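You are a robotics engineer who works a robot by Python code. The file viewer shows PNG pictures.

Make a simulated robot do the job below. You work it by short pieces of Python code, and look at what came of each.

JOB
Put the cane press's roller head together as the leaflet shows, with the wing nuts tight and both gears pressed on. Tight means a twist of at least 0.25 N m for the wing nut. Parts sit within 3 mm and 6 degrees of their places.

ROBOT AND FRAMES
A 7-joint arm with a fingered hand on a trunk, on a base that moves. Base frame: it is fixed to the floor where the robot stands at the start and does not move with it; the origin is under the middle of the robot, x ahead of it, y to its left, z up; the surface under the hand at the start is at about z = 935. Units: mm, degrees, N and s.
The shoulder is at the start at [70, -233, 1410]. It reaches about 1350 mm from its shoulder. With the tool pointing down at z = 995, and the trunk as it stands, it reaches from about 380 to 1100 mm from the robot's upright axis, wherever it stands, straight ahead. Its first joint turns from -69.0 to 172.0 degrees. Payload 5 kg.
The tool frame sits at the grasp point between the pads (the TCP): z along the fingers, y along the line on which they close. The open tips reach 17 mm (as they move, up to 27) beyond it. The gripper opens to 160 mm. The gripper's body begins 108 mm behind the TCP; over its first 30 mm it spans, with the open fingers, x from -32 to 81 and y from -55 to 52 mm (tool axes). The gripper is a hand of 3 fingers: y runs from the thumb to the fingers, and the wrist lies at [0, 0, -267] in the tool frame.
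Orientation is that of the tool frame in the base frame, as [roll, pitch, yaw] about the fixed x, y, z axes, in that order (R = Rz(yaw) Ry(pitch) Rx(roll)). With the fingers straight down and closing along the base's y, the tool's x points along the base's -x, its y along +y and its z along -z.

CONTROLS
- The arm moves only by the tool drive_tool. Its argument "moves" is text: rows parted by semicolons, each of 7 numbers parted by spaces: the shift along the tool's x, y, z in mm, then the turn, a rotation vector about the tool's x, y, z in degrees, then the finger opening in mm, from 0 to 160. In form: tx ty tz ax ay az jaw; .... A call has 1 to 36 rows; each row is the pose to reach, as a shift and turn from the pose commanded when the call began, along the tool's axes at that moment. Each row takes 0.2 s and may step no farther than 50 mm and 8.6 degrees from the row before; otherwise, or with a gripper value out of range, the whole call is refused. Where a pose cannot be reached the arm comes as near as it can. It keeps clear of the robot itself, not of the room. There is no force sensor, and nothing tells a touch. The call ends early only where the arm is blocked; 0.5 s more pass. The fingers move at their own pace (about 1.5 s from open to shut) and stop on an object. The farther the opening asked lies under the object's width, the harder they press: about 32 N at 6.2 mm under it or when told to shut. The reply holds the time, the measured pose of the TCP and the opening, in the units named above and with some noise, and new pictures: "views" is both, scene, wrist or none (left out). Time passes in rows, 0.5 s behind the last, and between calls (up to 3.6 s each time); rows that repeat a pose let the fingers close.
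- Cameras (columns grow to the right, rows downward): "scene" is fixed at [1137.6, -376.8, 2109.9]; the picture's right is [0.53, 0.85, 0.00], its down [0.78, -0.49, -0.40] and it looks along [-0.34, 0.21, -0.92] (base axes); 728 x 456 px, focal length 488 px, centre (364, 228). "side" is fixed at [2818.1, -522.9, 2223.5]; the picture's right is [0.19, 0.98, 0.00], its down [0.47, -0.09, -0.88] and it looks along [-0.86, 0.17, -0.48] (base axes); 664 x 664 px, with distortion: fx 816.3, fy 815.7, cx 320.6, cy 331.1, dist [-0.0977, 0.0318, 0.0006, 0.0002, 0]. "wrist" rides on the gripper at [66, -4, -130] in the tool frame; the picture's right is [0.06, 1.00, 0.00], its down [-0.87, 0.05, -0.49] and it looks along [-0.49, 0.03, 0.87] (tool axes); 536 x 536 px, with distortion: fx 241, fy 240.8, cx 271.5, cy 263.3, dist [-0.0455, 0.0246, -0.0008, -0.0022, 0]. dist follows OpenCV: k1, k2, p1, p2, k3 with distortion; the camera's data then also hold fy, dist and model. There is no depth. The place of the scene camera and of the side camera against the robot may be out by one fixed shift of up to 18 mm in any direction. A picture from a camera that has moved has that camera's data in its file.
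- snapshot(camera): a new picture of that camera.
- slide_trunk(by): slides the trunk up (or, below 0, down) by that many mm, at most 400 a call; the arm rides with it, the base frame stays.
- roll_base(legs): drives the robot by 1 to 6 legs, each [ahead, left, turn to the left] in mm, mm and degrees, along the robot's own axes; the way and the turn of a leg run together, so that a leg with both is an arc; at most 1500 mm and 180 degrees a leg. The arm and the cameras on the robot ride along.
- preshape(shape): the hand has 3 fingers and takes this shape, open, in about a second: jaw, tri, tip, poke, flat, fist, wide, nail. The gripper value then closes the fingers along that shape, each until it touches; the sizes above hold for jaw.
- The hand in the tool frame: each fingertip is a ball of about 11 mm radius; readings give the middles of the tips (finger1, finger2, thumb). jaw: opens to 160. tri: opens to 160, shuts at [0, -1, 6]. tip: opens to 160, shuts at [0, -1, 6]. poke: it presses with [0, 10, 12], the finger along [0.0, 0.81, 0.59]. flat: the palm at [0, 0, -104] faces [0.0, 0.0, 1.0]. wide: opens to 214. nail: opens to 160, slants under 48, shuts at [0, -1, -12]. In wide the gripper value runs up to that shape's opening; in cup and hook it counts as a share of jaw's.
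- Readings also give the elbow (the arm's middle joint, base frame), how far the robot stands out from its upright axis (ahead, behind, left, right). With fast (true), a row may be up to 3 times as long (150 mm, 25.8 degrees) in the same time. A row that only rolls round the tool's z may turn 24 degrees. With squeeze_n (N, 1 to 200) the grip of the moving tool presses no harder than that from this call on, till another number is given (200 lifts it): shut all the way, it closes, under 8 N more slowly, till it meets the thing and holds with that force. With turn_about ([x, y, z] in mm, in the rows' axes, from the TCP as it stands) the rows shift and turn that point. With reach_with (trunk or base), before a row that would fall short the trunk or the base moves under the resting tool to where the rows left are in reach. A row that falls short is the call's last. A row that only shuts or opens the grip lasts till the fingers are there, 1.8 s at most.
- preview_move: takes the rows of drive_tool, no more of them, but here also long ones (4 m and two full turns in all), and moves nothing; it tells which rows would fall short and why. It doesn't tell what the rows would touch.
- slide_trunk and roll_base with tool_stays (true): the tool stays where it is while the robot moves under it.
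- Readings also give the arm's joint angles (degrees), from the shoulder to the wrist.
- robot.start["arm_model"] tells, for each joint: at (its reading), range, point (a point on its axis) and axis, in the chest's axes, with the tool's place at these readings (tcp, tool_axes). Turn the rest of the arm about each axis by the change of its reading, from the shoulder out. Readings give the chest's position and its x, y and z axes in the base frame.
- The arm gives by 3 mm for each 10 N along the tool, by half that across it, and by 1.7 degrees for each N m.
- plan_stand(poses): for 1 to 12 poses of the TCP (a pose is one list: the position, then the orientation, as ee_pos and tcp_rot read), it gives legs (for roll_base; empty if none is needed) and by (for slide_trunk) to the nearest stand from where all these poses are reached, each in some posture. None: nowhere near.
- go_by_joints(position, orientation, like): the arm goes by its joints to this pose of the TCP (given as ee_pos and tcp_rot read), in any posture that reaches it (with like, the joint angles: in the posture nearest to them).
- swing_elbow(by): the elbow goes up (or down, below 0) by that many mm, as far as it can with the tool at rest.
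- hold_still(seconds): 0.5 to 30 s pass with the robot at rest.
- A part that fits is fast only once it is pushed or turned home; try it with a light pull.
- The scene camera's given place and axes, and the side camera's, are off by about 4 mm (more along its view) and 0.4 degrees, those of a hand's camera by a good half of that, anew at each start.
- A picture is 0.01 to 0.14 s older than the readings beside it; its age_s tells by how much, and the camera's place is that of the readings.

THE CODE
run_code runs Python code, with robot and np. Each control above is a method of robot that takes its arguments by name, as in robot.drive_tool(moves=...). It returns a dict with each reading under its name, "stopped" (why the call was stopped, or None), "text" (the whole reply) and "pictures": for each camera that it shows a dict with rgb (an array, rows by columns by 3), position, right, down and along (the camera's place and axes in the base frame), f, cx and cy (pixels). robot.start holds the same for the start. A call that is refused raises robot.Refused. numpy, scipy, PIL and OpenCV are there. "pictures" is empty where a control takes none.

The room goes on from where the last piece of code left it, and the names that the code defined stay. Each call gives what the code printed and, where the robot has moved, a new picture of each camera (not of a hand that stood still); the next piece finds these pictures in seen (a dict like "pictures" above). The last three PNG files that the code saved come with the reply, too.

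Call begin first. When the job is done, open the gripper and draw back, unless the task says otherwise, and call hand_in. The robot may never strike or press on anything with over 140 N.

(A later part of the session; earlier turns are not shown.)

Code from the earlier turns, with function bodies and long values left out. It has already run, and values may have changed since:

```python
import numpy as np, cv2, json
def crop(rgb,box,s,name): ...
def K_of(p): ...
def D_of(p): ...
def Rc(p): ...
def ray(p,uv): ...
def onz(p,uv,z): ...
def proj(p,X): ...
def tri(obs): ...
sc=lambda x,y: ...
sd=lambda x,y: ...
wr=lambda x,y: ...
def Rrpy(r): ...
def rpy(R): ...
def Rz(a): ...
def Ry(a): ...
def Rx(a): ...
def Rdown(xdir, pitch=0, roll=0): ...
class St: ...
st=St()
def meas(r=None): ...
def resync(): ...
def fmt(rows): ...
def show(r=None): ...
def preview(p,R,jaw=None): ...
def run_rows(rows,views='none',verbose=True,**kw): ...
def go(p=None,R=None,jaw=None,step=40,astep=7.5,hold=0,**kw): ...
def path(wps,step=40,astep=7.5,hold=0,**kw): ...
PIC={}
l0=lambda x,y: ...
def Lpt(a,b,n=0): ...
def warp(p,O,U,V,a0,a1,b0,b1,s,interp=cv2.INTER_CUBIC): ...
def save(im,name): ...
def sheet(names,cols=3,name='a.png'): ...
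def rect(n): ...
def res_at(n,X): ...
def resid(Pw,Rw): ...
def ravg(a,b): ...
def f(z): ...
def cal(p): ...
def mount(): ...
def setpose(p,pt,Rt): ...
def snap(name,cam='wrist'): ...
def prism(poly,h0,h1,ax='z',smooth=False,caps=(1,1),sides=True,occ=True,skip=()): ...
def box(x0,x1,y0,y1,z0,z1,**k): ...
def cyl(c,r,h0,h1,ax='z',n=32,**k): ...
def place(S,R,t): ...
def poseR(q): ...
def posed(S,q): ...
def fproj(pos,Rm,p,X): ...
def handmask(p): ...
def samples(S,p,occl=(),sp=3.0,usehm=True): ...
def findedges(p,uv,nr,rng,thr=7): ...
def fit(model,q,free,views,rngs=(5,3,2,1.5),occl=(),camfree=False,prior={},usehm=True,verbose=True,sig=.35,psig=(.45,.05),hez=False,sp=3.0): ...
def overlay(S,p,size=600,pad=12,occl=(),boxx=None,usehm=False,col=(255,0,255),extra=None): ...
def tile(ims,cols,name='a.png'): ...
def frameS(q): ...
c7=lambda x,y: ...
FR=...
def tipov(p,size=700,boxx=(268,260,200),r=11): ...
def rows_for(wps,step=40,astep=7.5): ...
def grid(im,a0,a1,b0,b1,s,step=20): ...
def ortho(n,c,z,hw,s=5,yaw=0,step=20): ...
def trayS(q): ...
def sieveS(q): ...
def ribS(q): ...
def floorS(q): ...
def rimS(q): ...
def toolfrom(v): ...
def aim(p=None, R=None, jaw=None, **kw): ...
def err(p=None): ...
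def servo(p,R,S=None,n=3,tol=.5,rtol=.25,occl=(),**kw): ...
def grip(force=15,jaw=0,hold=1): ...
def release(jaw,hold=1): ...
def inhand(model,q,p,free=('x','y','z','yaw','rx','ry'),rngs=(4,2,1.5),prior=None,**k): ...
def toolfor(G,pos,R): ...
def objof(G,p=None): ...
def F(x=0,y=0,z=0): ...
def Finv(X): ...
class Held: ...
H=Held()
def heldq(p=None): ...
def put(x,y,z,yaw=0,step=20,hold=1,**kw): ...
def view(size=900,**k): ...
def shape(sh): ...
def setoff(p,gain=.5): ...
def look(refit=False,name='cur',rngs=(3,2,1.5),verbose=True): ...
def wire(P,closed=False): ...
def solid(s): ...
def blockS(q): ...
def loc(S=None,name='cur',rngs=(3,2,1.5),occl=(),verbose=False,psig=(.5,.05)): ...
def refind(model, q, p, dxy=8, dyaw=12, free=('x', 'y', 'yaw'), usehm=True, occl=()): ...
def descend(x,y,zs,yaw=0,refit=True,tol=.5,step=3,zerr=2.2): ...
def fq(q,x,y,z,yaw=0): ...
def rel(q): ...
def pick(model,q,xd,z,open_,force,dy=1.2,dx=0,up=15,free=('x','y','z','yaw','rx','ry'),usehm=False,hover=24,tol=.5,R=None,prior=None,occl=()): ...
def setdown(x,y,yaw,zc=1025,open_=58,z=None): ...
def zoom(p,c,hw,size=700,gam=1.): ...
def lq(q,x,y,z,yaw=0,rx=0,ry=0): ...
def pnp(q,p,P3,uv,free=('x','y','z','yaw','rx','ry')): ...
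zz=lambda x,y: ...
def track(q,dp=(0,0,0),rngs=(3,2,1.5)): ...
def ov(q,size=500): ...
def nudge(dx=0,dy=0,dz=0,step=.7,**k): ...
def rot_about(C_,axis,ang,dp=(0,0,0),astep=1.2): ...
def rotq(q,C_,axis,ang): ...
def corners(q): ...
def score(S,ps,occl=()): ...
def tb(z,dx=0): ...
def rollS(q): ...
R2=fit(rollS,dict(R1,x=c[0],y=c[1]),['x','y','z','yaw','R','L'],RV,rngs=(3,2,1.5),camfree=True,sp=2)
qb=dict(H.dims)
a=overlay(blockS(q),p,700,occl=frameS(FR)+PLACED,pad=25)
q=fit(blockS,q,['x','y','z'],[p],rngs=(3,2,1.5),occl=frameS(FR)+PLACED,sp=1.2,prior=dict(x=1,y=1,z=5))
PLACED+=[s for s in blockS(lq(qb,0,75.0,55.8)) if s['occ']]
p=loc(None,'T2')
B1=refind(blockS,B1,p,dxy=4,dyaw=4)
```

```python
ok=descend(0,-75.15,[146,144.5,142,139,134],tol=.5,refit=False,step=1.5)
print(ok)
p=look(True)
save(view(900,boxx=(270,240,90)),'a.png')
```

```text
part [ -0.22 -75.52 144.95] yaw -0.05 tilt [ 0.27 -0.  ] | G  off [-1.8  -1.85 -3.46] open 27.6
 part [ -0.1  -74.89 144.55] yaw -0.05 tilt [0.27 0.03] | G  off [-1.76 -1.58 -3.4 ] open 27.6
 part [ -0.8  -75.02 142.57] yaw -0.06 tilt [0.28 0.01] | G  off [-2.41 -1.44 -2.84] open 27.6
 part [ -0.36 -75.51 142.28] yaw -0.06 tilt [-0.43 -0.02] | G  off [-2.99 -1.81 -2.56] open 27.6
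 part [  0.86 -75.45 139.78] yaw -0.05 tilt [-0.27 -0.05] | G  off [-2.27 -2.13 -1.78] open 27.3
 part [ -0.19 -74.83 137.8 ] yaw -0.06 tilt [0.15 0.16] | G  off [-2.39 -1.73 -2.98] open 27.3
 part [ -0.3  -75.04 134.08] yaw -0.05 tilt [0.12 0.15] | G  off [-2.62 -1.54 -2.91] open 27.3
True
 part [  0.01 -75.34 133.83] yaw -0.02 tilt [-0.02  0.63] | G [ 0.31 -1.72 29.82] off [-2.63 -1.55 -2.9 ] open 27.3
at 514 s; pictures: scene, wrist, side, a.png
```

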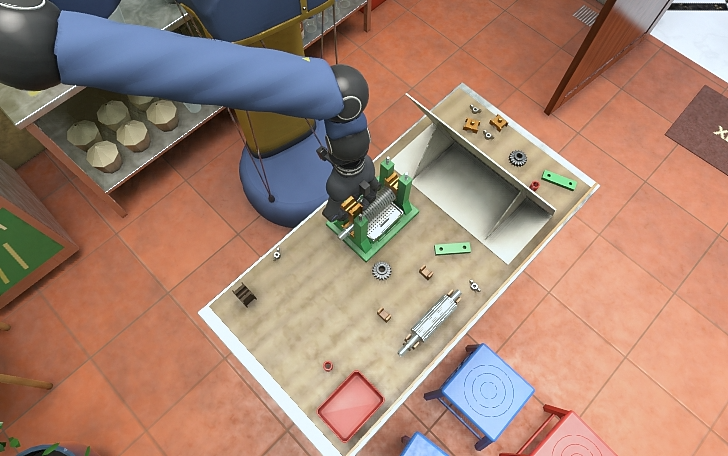

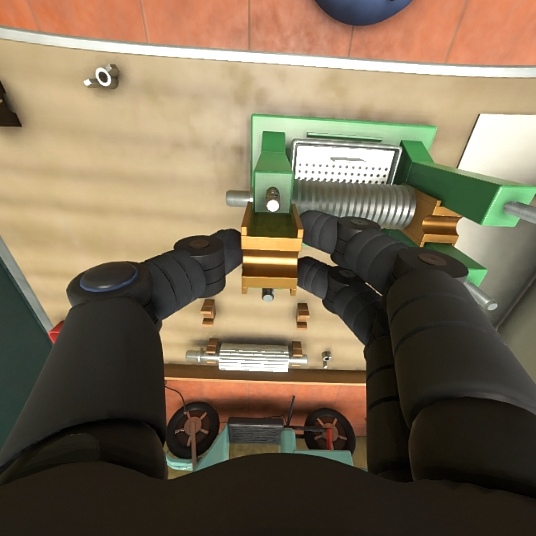

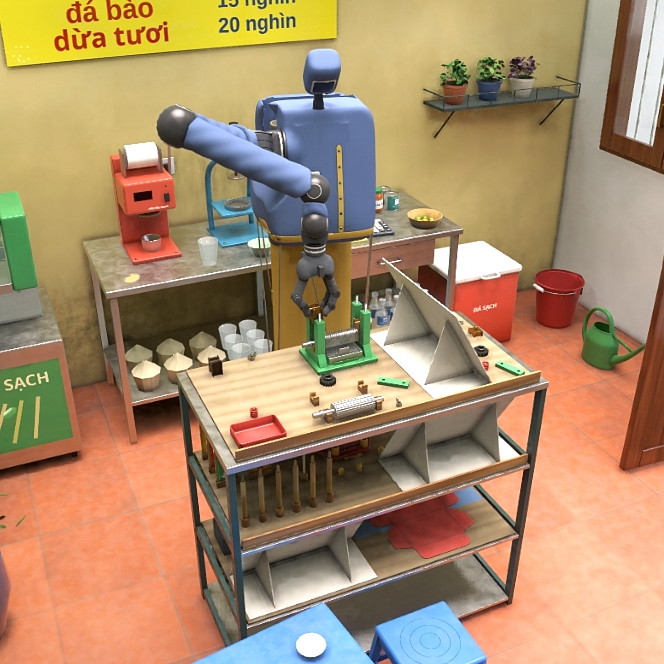

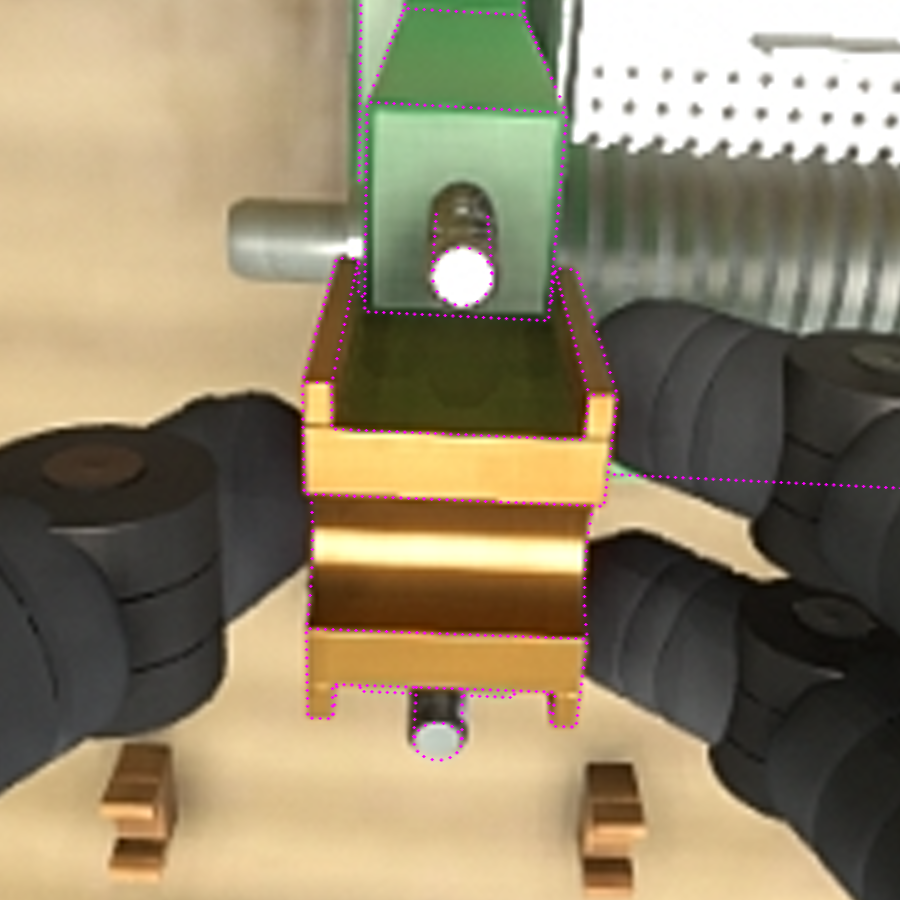

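```python
ok=descend(0,-75.15,[126,116,104,92,80,70,65,62],tol=.8,refit=False,step=3)
print(ok)
a=view(700,boxx=(270,240,130))
if ok:
    release(42)
    qb=dict(H.dims);H.model=None
    go(st.p+[0,0,20],step=5,verbose=False,hold=1);look()
    go(st.p+[0,0,85],step=12,verbose=False,hold=1);look()
    go(F(0,10,200),step=20,verbose=False,hold=1);p=look(name='V2')
    q=lq(qb,0,-75.15,56)
    q=fit(blockS,q,['x','y','z'],[p],rngs=(3,2,1.5),occl=frameS(FR)+PLACED,sp=1.2,prior=dict(x=1,y=1,z=5));print(rel(q))
    tile([a,overlay(blockS(q),p,700,occl=frameS(FR)+PLACED,pad=25)],2)
```

```text
part [  0.26 -75.03 126.25] yaw 0.36 tilt [-0.08 -0.38] | G  off [-2.42 -1.63 -2.65] open 27.3
 part [ -0.06 -74.51 115.82] yaw 0.36 tilt [-0.06 -0.42] | G  off [-2.52 -1.21 -2.81] open 27.3
 part [ -0.2  -75.19 103.47] yaw -0.17 tilt [-0.03  0.17] | G  off [-2.73 -1.16 -3.35] open 27.3
 part [  0.58 -75.76  92.36] yaw -0.18 tilt [-0.03  0.23] | G  off [-2.16 -1.65 -3.  ] open 27.3
 part [  0.19 -75.59  80.01] yaw -0.18 tilt [-0.03  0.24] | G  off [-1.98 -1.97 -3.  ] open 27.3
 part [ -0.49 -74.56  70.7 ] yaw 0.29 tilt [0.04 0.11] | G  off [-2.46 -1.32 -2.3 ] open 27.3
 part [ -0.23 -75.7   65.49] yaw -0.19 tilt [0.12 0.03] | G  off [-2.63 -1.85 -1.82] open 27.3
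 part [ -0.36 -75.17  61.29] yaw -0.21 tilt [0.1  0.03] | G  off [-2.93 -1.85 -2.53] open 27.3
True
release: open 41.1
 tool in frame [ -0.66 -73.28 111.99] vis-read [-1.19 -0.36 -0.49] off [-3.19 -1.38 -1.67]
 tool in frame [  0.41 -73.68 196.27] vis-read [-1.19 -0.72 -0.17] off [-2.12 -1.78 -2.39]
 tool in frame [ -3.36   8.27 197.09] vis-read [-0.58 -0.21 -0.14] off [-3.36 -1.73 -2.91]
n 168 med 0.15 x=730.46(0.34) y=-147.58(0.22) z=1016.40(0.85) 
(array([ -0.01, -76.17,  55.44]), 0.0, 0, 0)
at 529 s; pictures: scene, wrist, side, a.png
```

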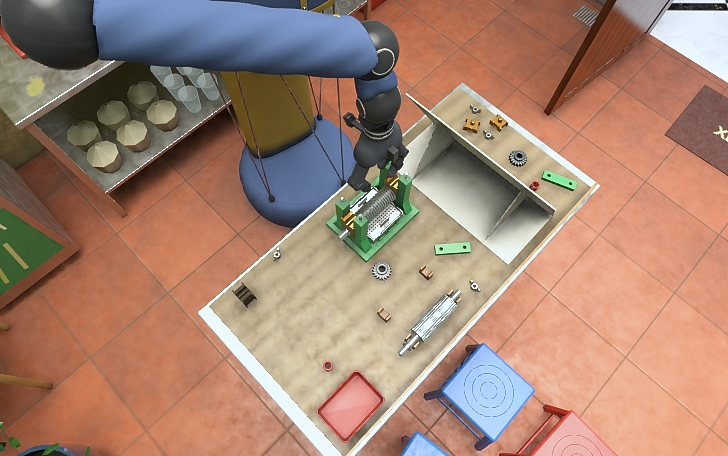

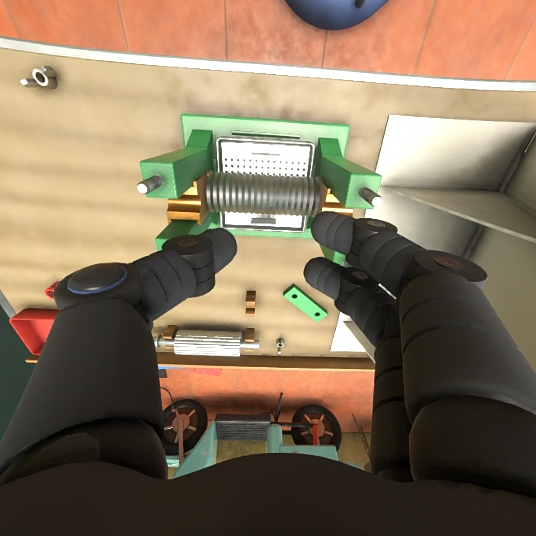

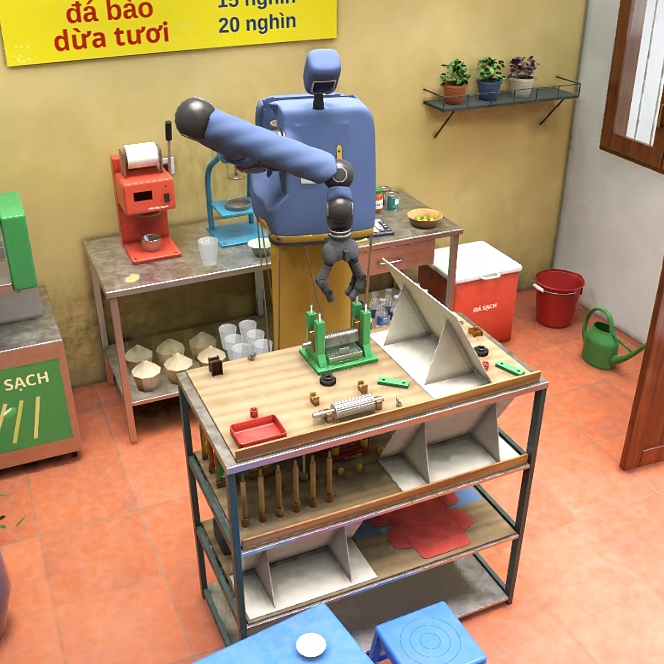

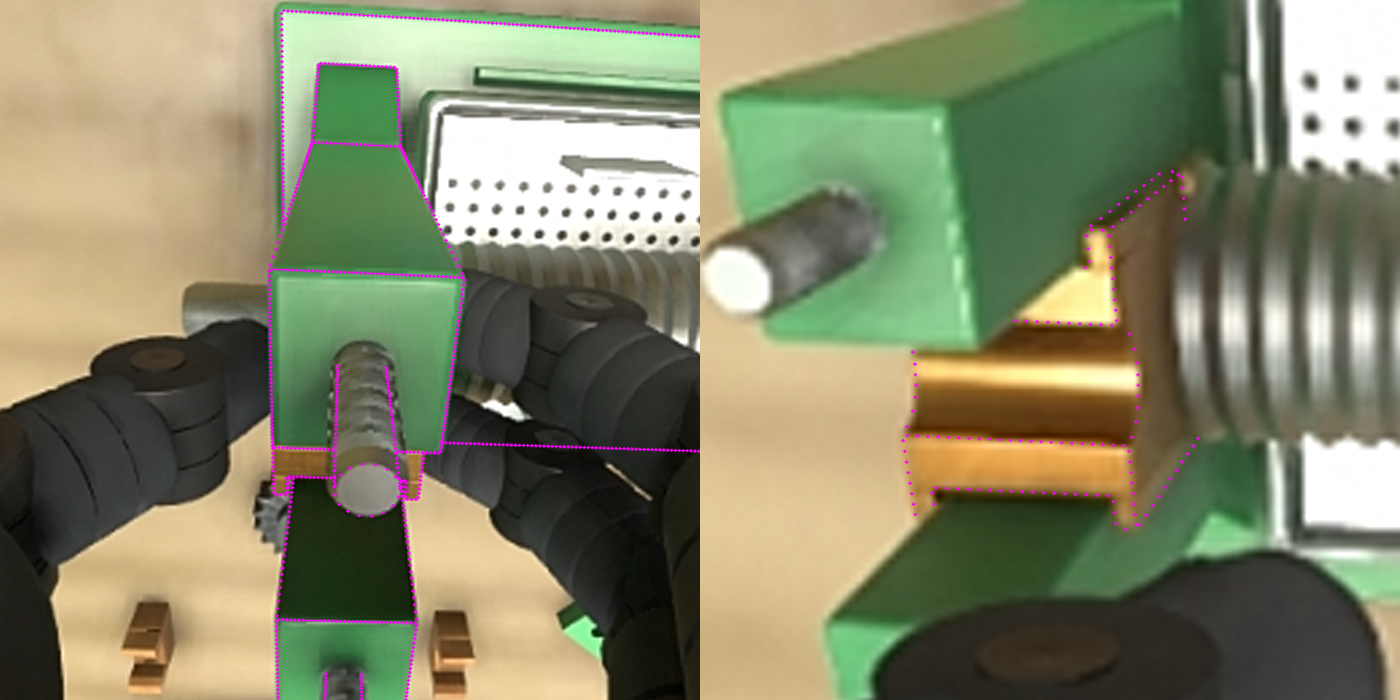

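```python
PLACED+=[s for s in blockS(lq(qb,0,-76.1,55.6)) if s['occ']]
go([860,-90,1175],Rdown(240),jaw=62,step=35,verbose=False)
go([1017,-97,1130],Rdown(282.84),step=35,verbose=False)
go([1017,-97,1060],step=30,verbose=False,hold=1)
print(st.last['joint angles'])
p=loc(None,'T3')
R2['bot']=1
R2=fit(rollS,R2,['x','y','yaw'],[p],rngs=(4,2,1.5),sp=1.5)
save(overlay(rollS(R2),p,900,usehm=True),'a.png')
```

```text
[103.7, 7.0, -128.6, 53.2, -66.9, 32.4, -54.8]
n 390 med 0.41 x=1017.51(0.07) y=-97.00(0.05) yaw=12.88(0.05)
at 535 s; pictures: scene, wrist, side, a.png
```

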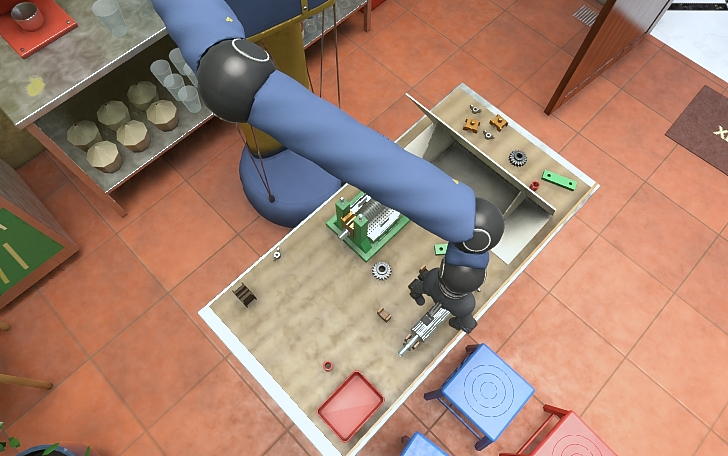

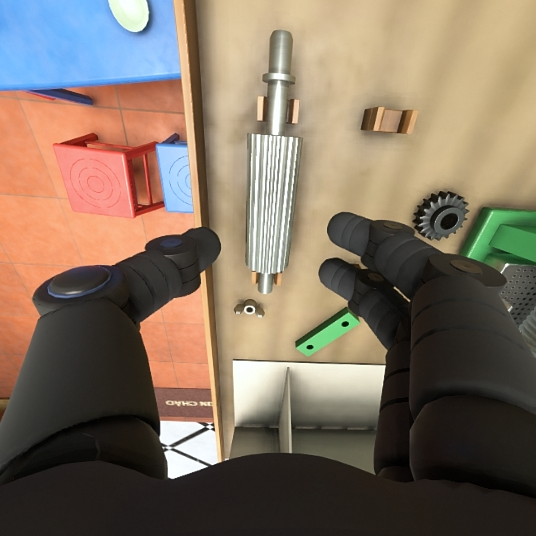

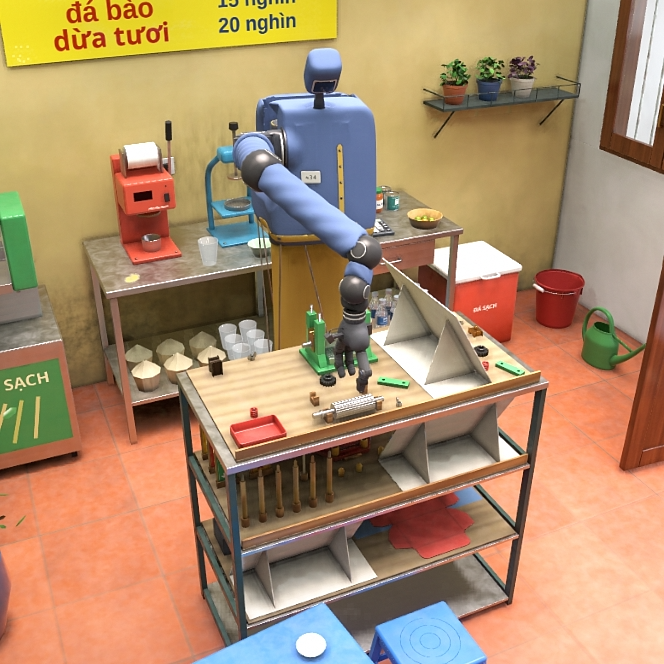

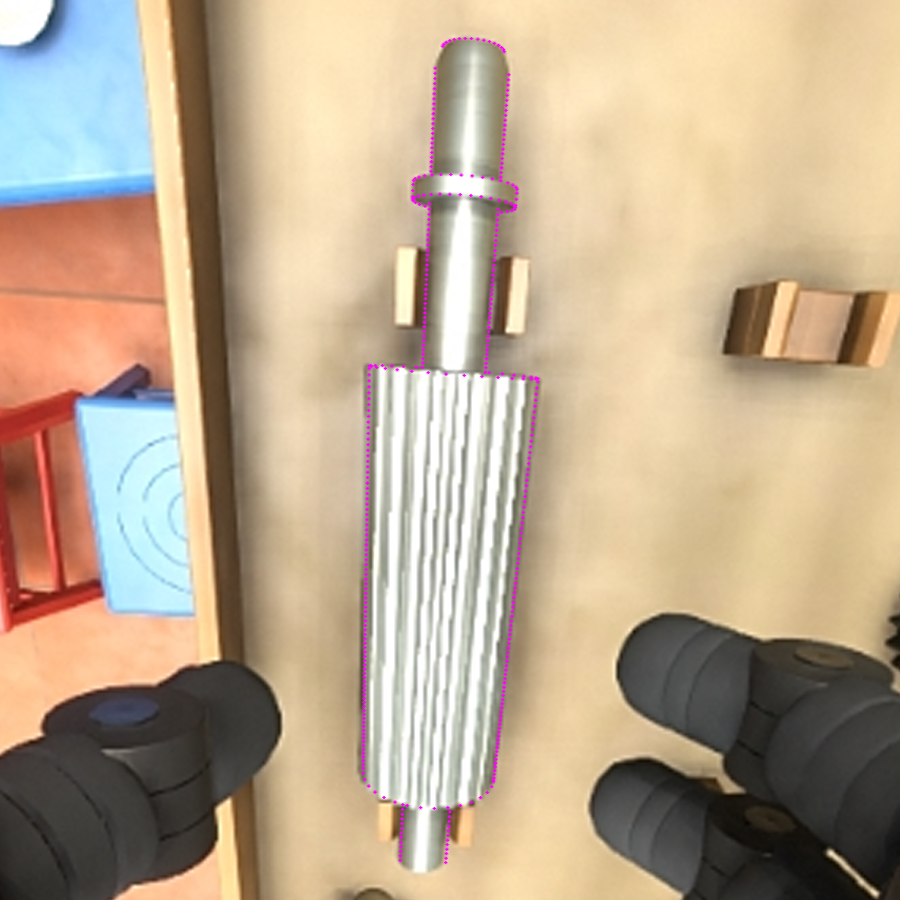

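```python
c=np.array([R2['x'],R2['y'],0]);Rr=Rz(R2['yaw'])
def rl(X): return (np.array(X)-c)@Rr
ims=[]
for n in ['T3','T1','V2']:
    p=PIC[n];uv=proj(p,[c+Rr@np.array([58,0,955])])[0];print(n,uv,p['position'])
    im=zoom(p,uv,40,600)
    for (x,z,col) in [(55,947,(255,0,255)),(55,967,(0,255,255)),(63,967,(255,255,0))]:
        for y in np.arange(-30,31,4):
            u=(proj(p,[c+Rr@np.array([x,y,z])])[0]-uv)*7.5+300;cv2.circle(im,(int(u[0]),int(u[1])),2,col,-1)
    ims.append(im)
tile(ims,3)
```

```text
T3 [210.39 198.  ] [1035.1  -158.56 1186.28]
T1 [342.53 369.73] [ 787.36 -219.63 1176.96]
V2 [213.42 355.6 ] [ 645.37  -85.97 1284.82]
at 535 s; pictures: a.png
```

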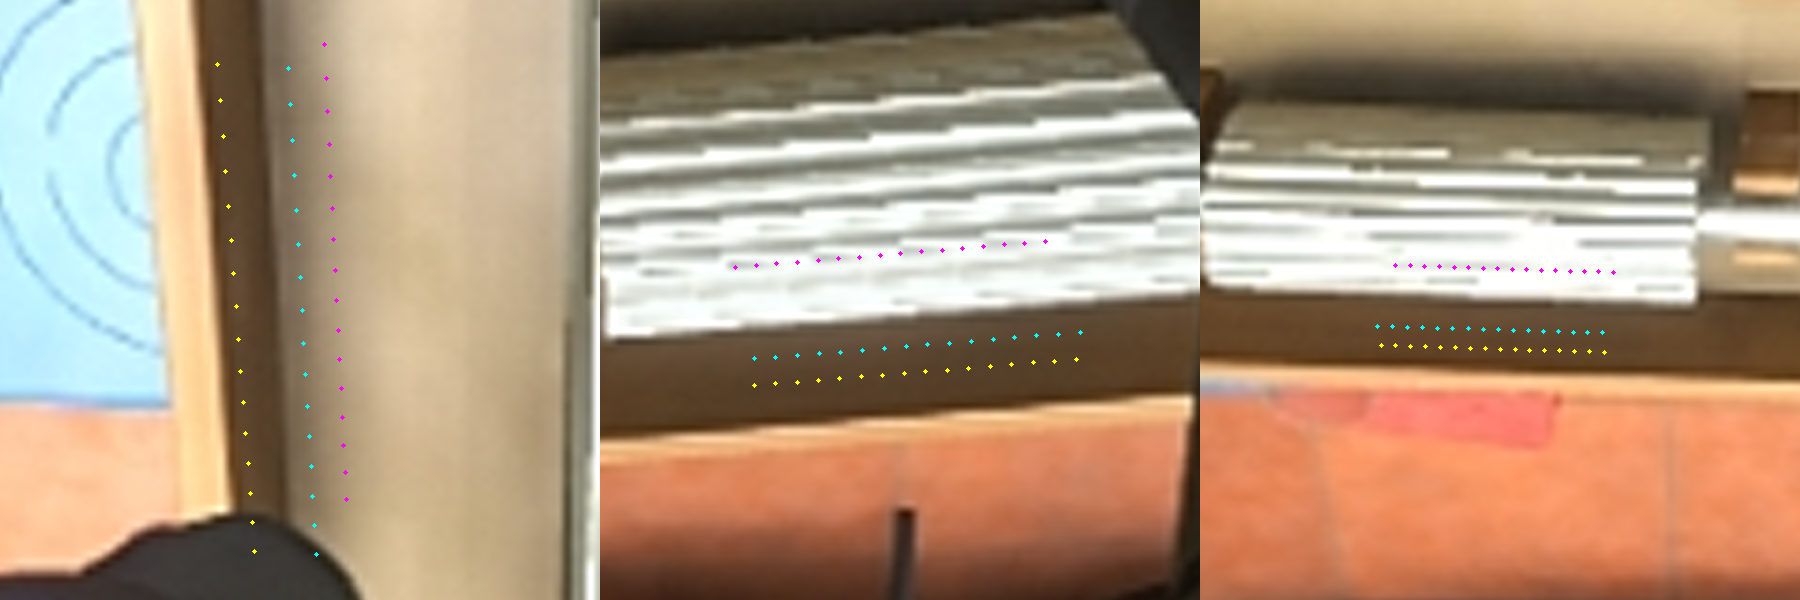

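```python
pick(rollS,R2,270+R2['yaw'],974.5,52,200,dy=1.3,dx=2.0,up=25,free=('x','y','z','yaw','rx'),hover=42,tol=.8)
```

```text
err [-1.45  1.2   1.01 -0.06 -0.26 -0.34]
 err [ 2.21 -2.22 -1.54  0.04  0.06 -0.19]
 err [-0.94  0.01 -0.18  0.11 -0.01  0.29]
 err [-0.24  0.31  0.11  0.13  0.04  0.27]
grip: open 39.3 tips [ 15.3  28.2   5.3 -15.1  29.2   5.7   0.  -31.6   3.6] pos err [-2.12 -0.22 -1.69]
n 511 med 0.32 x=1018.13(0.03) y=-97.90(0.05) z=995.82(0.18) yaw=12.08(0.02) rx=0.41(0.15) 
G [-1.73 -2.15  3.82] open 38.5
at 544 s; pictures: scene, wrist, side, a.png
```

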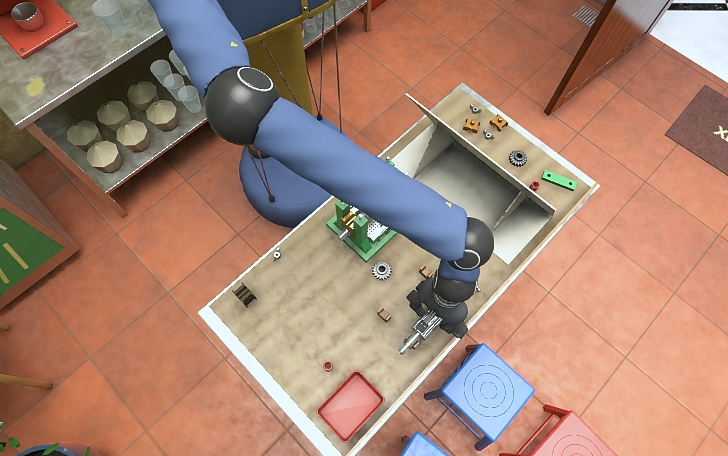

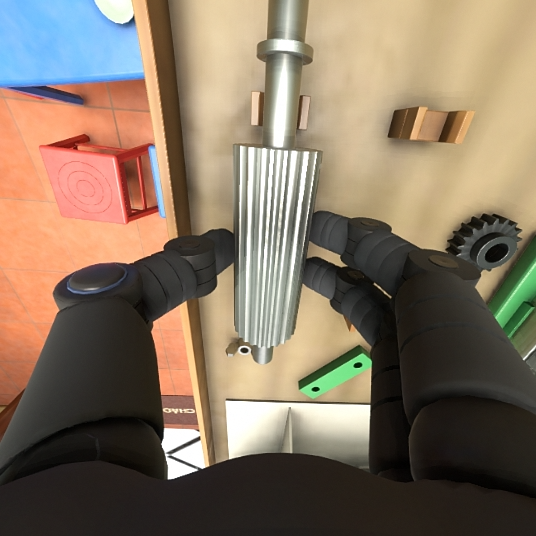

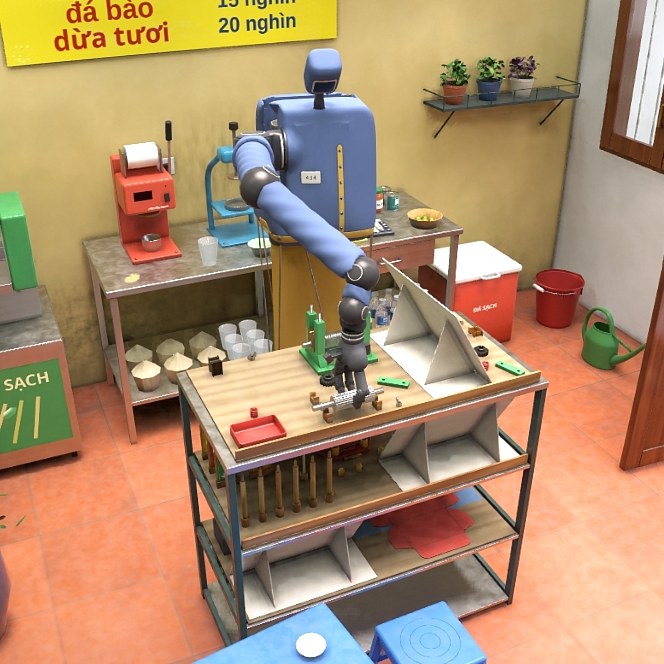

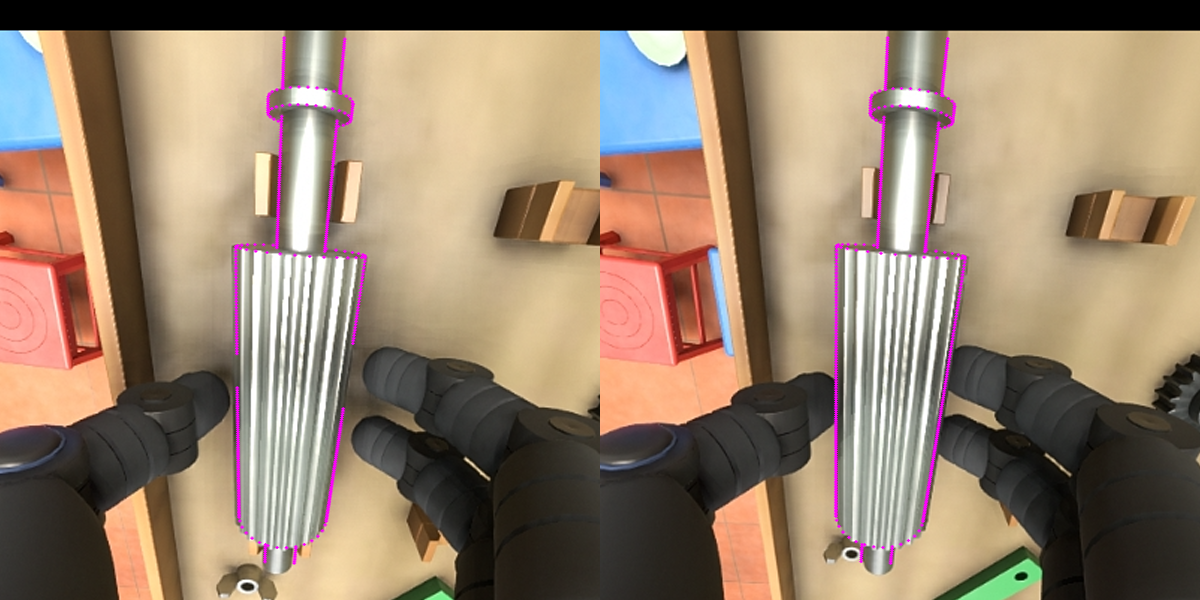

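```python
go([st.p[0],st.p[1],1060],step=12,verbose=False)
p=loc(None);q2,G=inhand(rollS,heldq(p),p,H.free,sp=1.5);print(G[0],st.last['opening'],st.last['fingertips'])
if G[0][2]<5.5:
    H.G=G
    go([st.p[0],st.p[1],1175],step=20,verbose=False)
    put(0,-0.5,208,step=20)
    look(True)
    put(0,-0.5,185,step=10);look(True)
    put(0,-0.5,168,step=8);look(True)
    save(view(900),'a.png')
```

```text
n 434 med 0.29 x=1016.70(0.03) y=-96.50(0.06) z=1058.37(0.20) yaw=12.46(0.02) rx=2.90(0.14) 
[-2.2  -1.58 -0.77] 38.5 [[15.3, 28.2, 5.3], [-15.2, 27.3, 5.9], [0.0, -31.6, 3.6]]
 part [ -1.32  -2.39 207.81] yaw 0.16 tilt [ 0.12 -0.75] | G [-2.18 -1.83  0.21] off [-3.76 -1.25 -1.62] open 37.2
 part [  0.81  -1.49 184.18] yaw -0.42 tilt [ 0.   -0.02] | G [-2.14 -1.84  0.55] off [-2.97 -2.17 -2.11] open 37.2
 part [ -0.13   0.43 167.69] yaw 0.12 tilt [-0.19  0.3 ] | G [-2.13 -1.85  0.72] off [-3.1  -1.22 -2.24] open 37.2
at 554 s; pictures: scene, wrist, side, a.png
```

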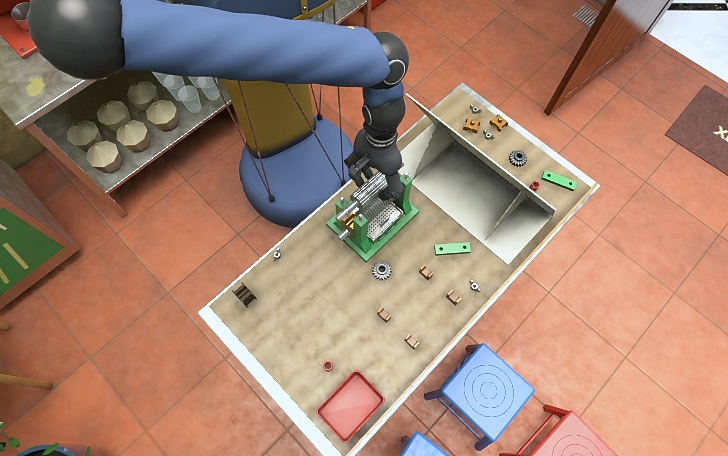

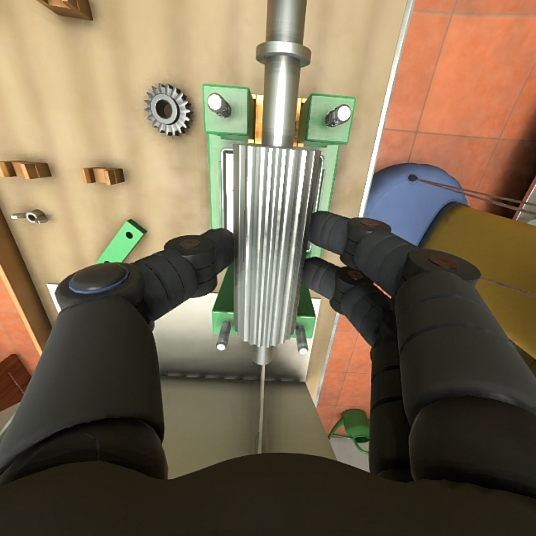

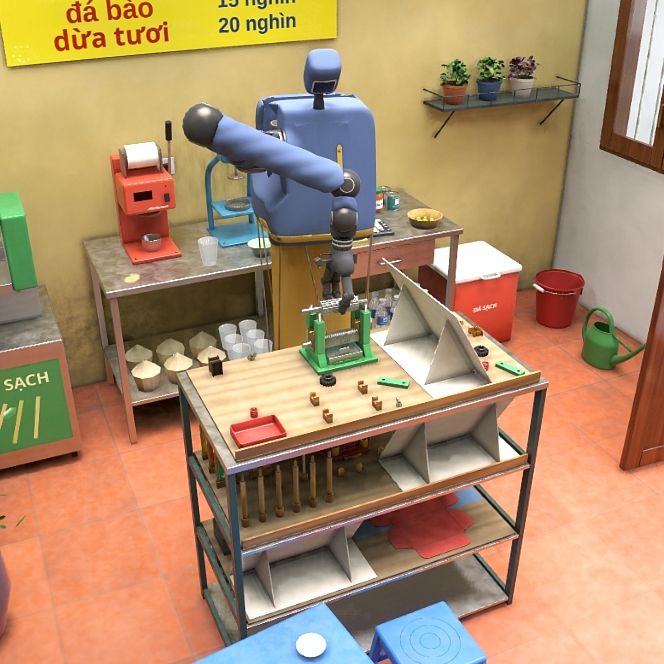

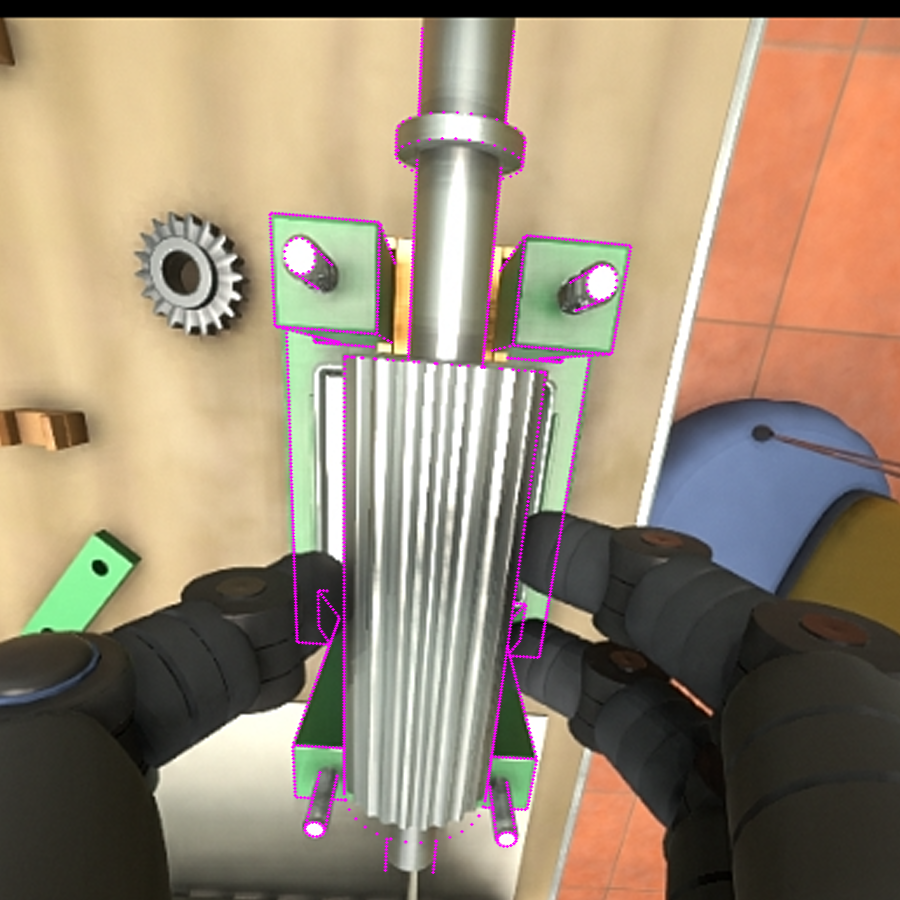

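```python
p=PIC['cur'];G0=(np.array([-1.73,-2.15,3.82]),H.G[1]@Rx(-2.5))
ims=[]
for Rr_ in (21.3,22.3):
    q=dict(H.dims,**objof(G0,p));q['R']=Rr_
    q=fit(rollS,q,['x','y','z','yaw','rx','R'],[p],rngs=(3,2,1.5),sp=1.2,prior=dict(x=3,y=3,z=2,yaw=3,rx=2,R=1),usehm=False)
    pt,Rt=p['tool'];G=(Rt.T@(np.array([q['x'],q['y'],q['z']])-pt),Rt.T@poseR(q));print(rel(q),G[0],G[1])
    ims.append(overlay(rollS(q),p,800))
ims.append(zoom(p,(268,335),45,800));ims.append(zoom(p,(280,100),70,800))
tile(ims,2)
```

```text
n 606 med 0.24 x=713.57(0.03) y=-73.45(0.06) z=1124.96(0.24) yaw=12.83(0.02) rx=-2.11(0.15) R=21.99(0.05) 
(array([ -0.26,  -0.13, 164.  ]), 0.19, -2.11, np.float64(-0.19)) [-1.82 -1.7   4.44] [[ 0.01 -1.    0.03]
 [-1.   -0.01  0.  ]
 [-0.   -0.03 -1.  ]]
n 607 med 0.24 x=713.57(0.03) y=-73.45(0.06) z=1124.95(0.24) yaw=12.83(0.02) rx=-2.12(0.14) R=22.00(0.05) 
(array([ -0.26,  -0.13, 163.99]), 0.19, -2.12, np.float64(-0.19)) [-1.82 -1.7   4.45] [[ 0.01 -1.    0.03]
 [-1.   -0.01  0.  ]
 [-0.   -0.03 -1.  ]]
at 554 s; pictures: a.png
```

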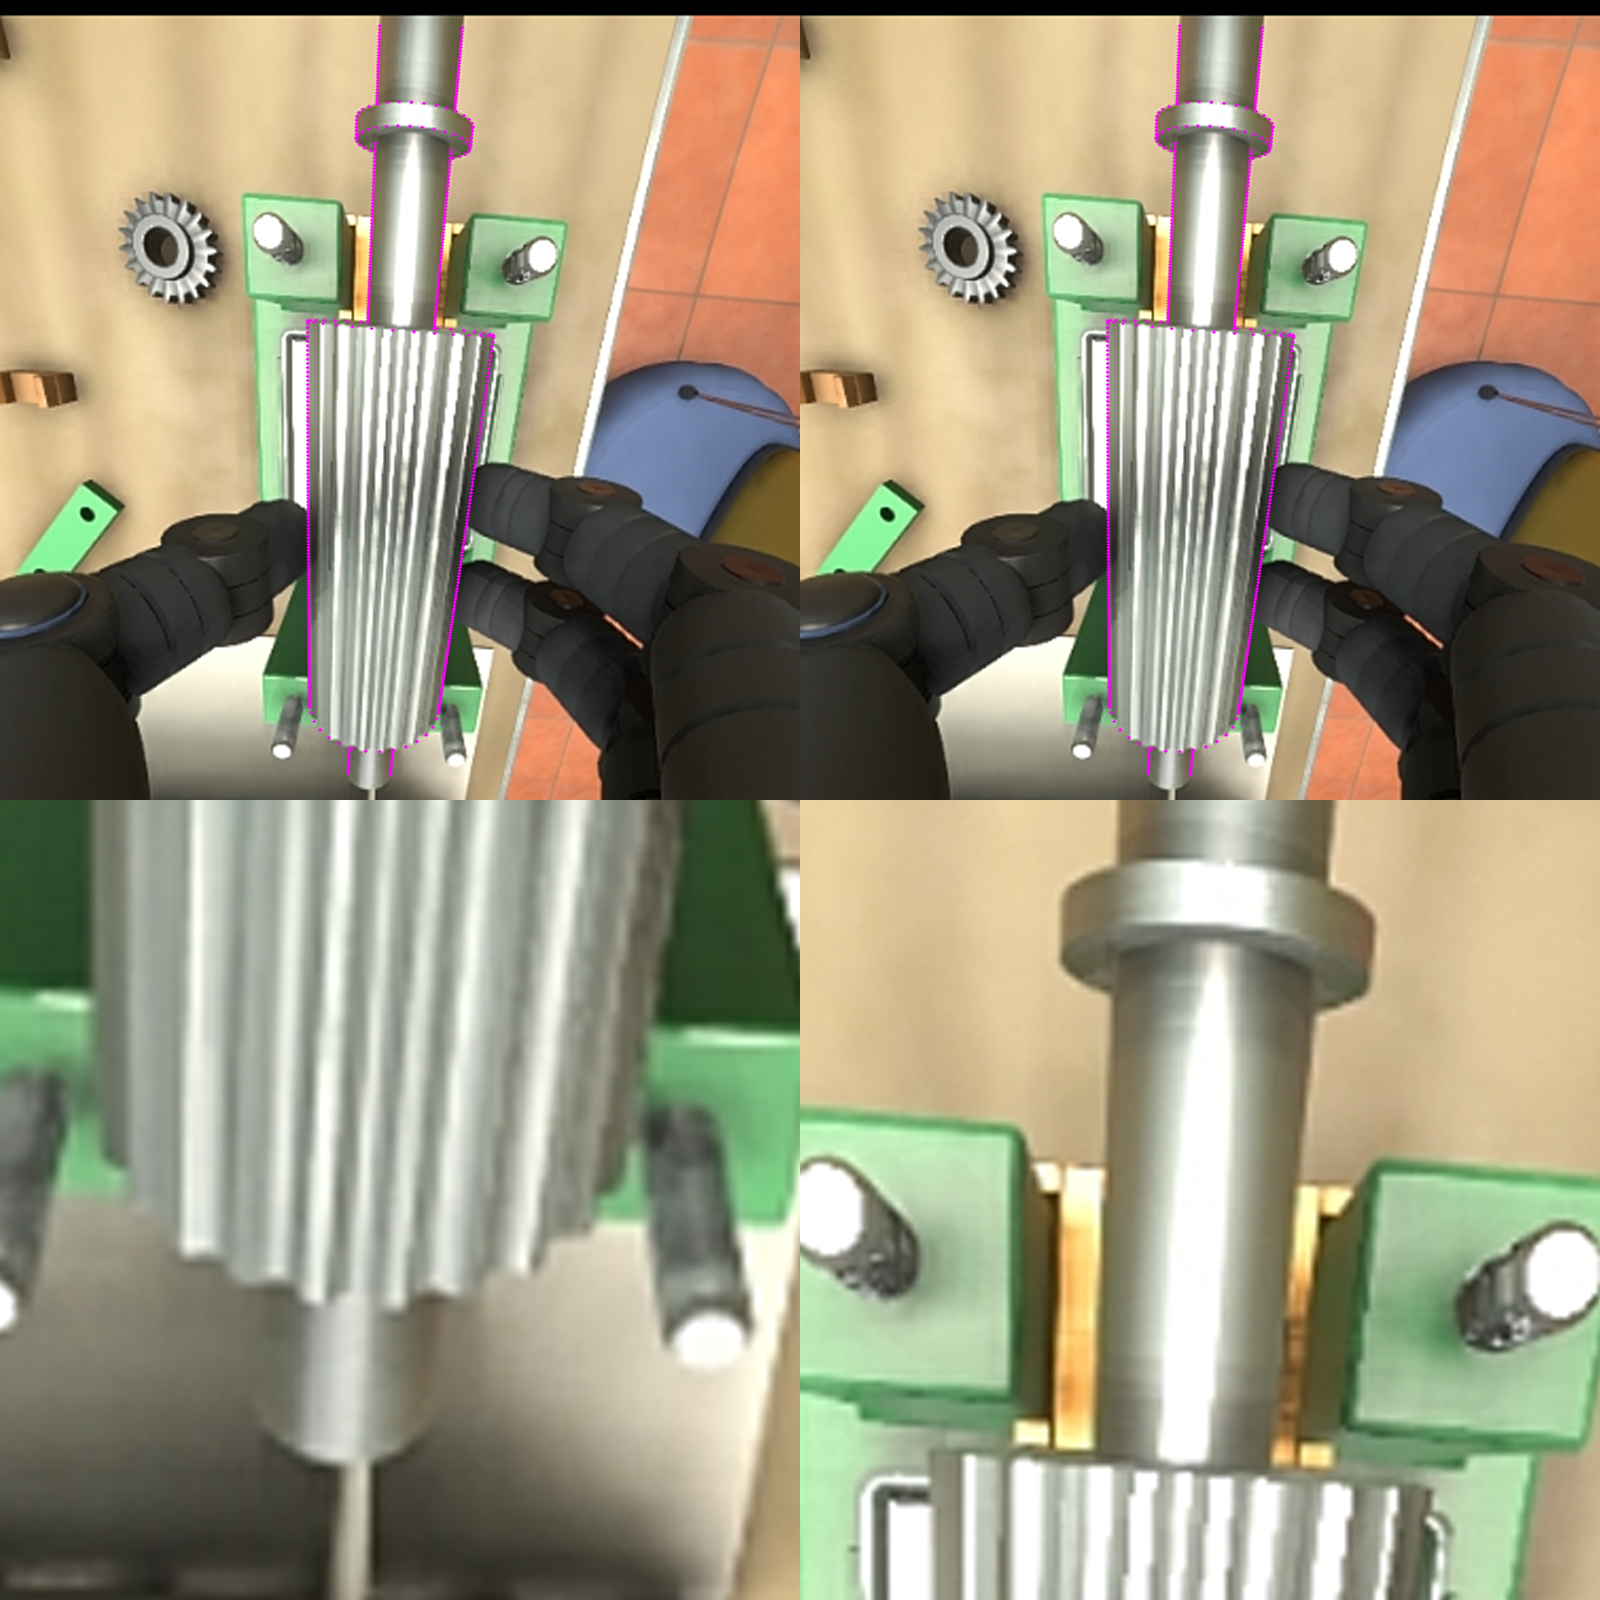

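```python
H.dims['R']=22.0;H.G=G
ok=descend(0,-0.5,[158,145,133,127],tol=.6,step=5)
print(ok)
if ok: ok=descend(0,-0.5,[123,119,114,109,105,103],tol=.6,step=3)
save(view(900),'a.png')
```

```text
part [ -0.05  -0.78 157.15] yaw 0.18 tilt [ 0.33 -0.19] | G [-1.76 -1.75  4.6 ] off [-3.18 -1.44 -2.93] open 37.2
 part [ -0.59  -0.45 145.78] yaw -0.32 tilt [0.   0.07] | G [-1.74 -1.77  4.81] off [-3.81 -1.35 -1.95] open 37.2
 part [  0.41  -0.73 132.4 ] yaw -0.31 tilt [-0.    0.08] | G [-1.76 -1.76  4.73] off [-3.4  -1.58 -2.63] open 37.2
 part [ -0.1    0.47 127.37] yaw 0.18 tilt [ 0.14 -0.15] | G [-1.78 -1.78  4.7 ] off [-3.5  -0.64 -2.28] open 37.2
 part [ -0.08  -0.67 127.01] yaw 0.19 tilt [-0.15  0.15] | G [-1.77 -1.78  4.81] off [-3.57 -0.8  -2.16] open 37.2
True
 part [  0.24  -0.14 123.28] yaw 0.18 tilt [-0.12  0.11] | G [-1.75 -1.77  4.91] off [-3.34 -0.41 -1.78] open 37.2
 part [  0.15  -0.25 118.55] yaw -0.38 tilt [-0.05 -0.06] | G [-1.79 -1.77  4.65] off [-3.21 -0.2  -2.49] open 37.2
 part [  0.22  -1.6  114.22] yaw 0.19 tilt [ 0.15 -0.17] | G [-1.77 -1.79  4.84] off [-2.98 -1.31 -2.09] open 37.2
 part [ -0.39   0.37 113.69] yaw 0.17 tilt [ 0.15 -0.17] | G [-1.79 -1.79  4.67] off [-3.35 -0.47 -2.56] open 37.2
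 part [  0.86  -0.11 109.17] yaw 0.15 tilt [-0.1   0.04] | G [-1.8  -1.77  4.65] off [-2.47 -0.08 -2.41] open 37.2
 part [ -0.71  -1.26 108.97] yaw -0.35 tilt [-0.01 -0.05] | G [-1.78 -1.81  4.74] off [-3.23 -0.81 -2.36] open 37.2
 part [  0.56  -0.6  104.33] yaw -0.32 tilt [ 0.02 -0.04] | G [-1.78 -1.8   4.86] off [-2.67 -0.9  -2.91] open 37.2
 part [ -0.13  -0.77 103.8 ] yaw 0.20 tilt [-0.25  0.18] | G [-1.81 -1.83  4.68] off [-2.84 -1.2  -2.29] open 37.2
at 564 s; pictures: scene, wrist, side, a.png
```

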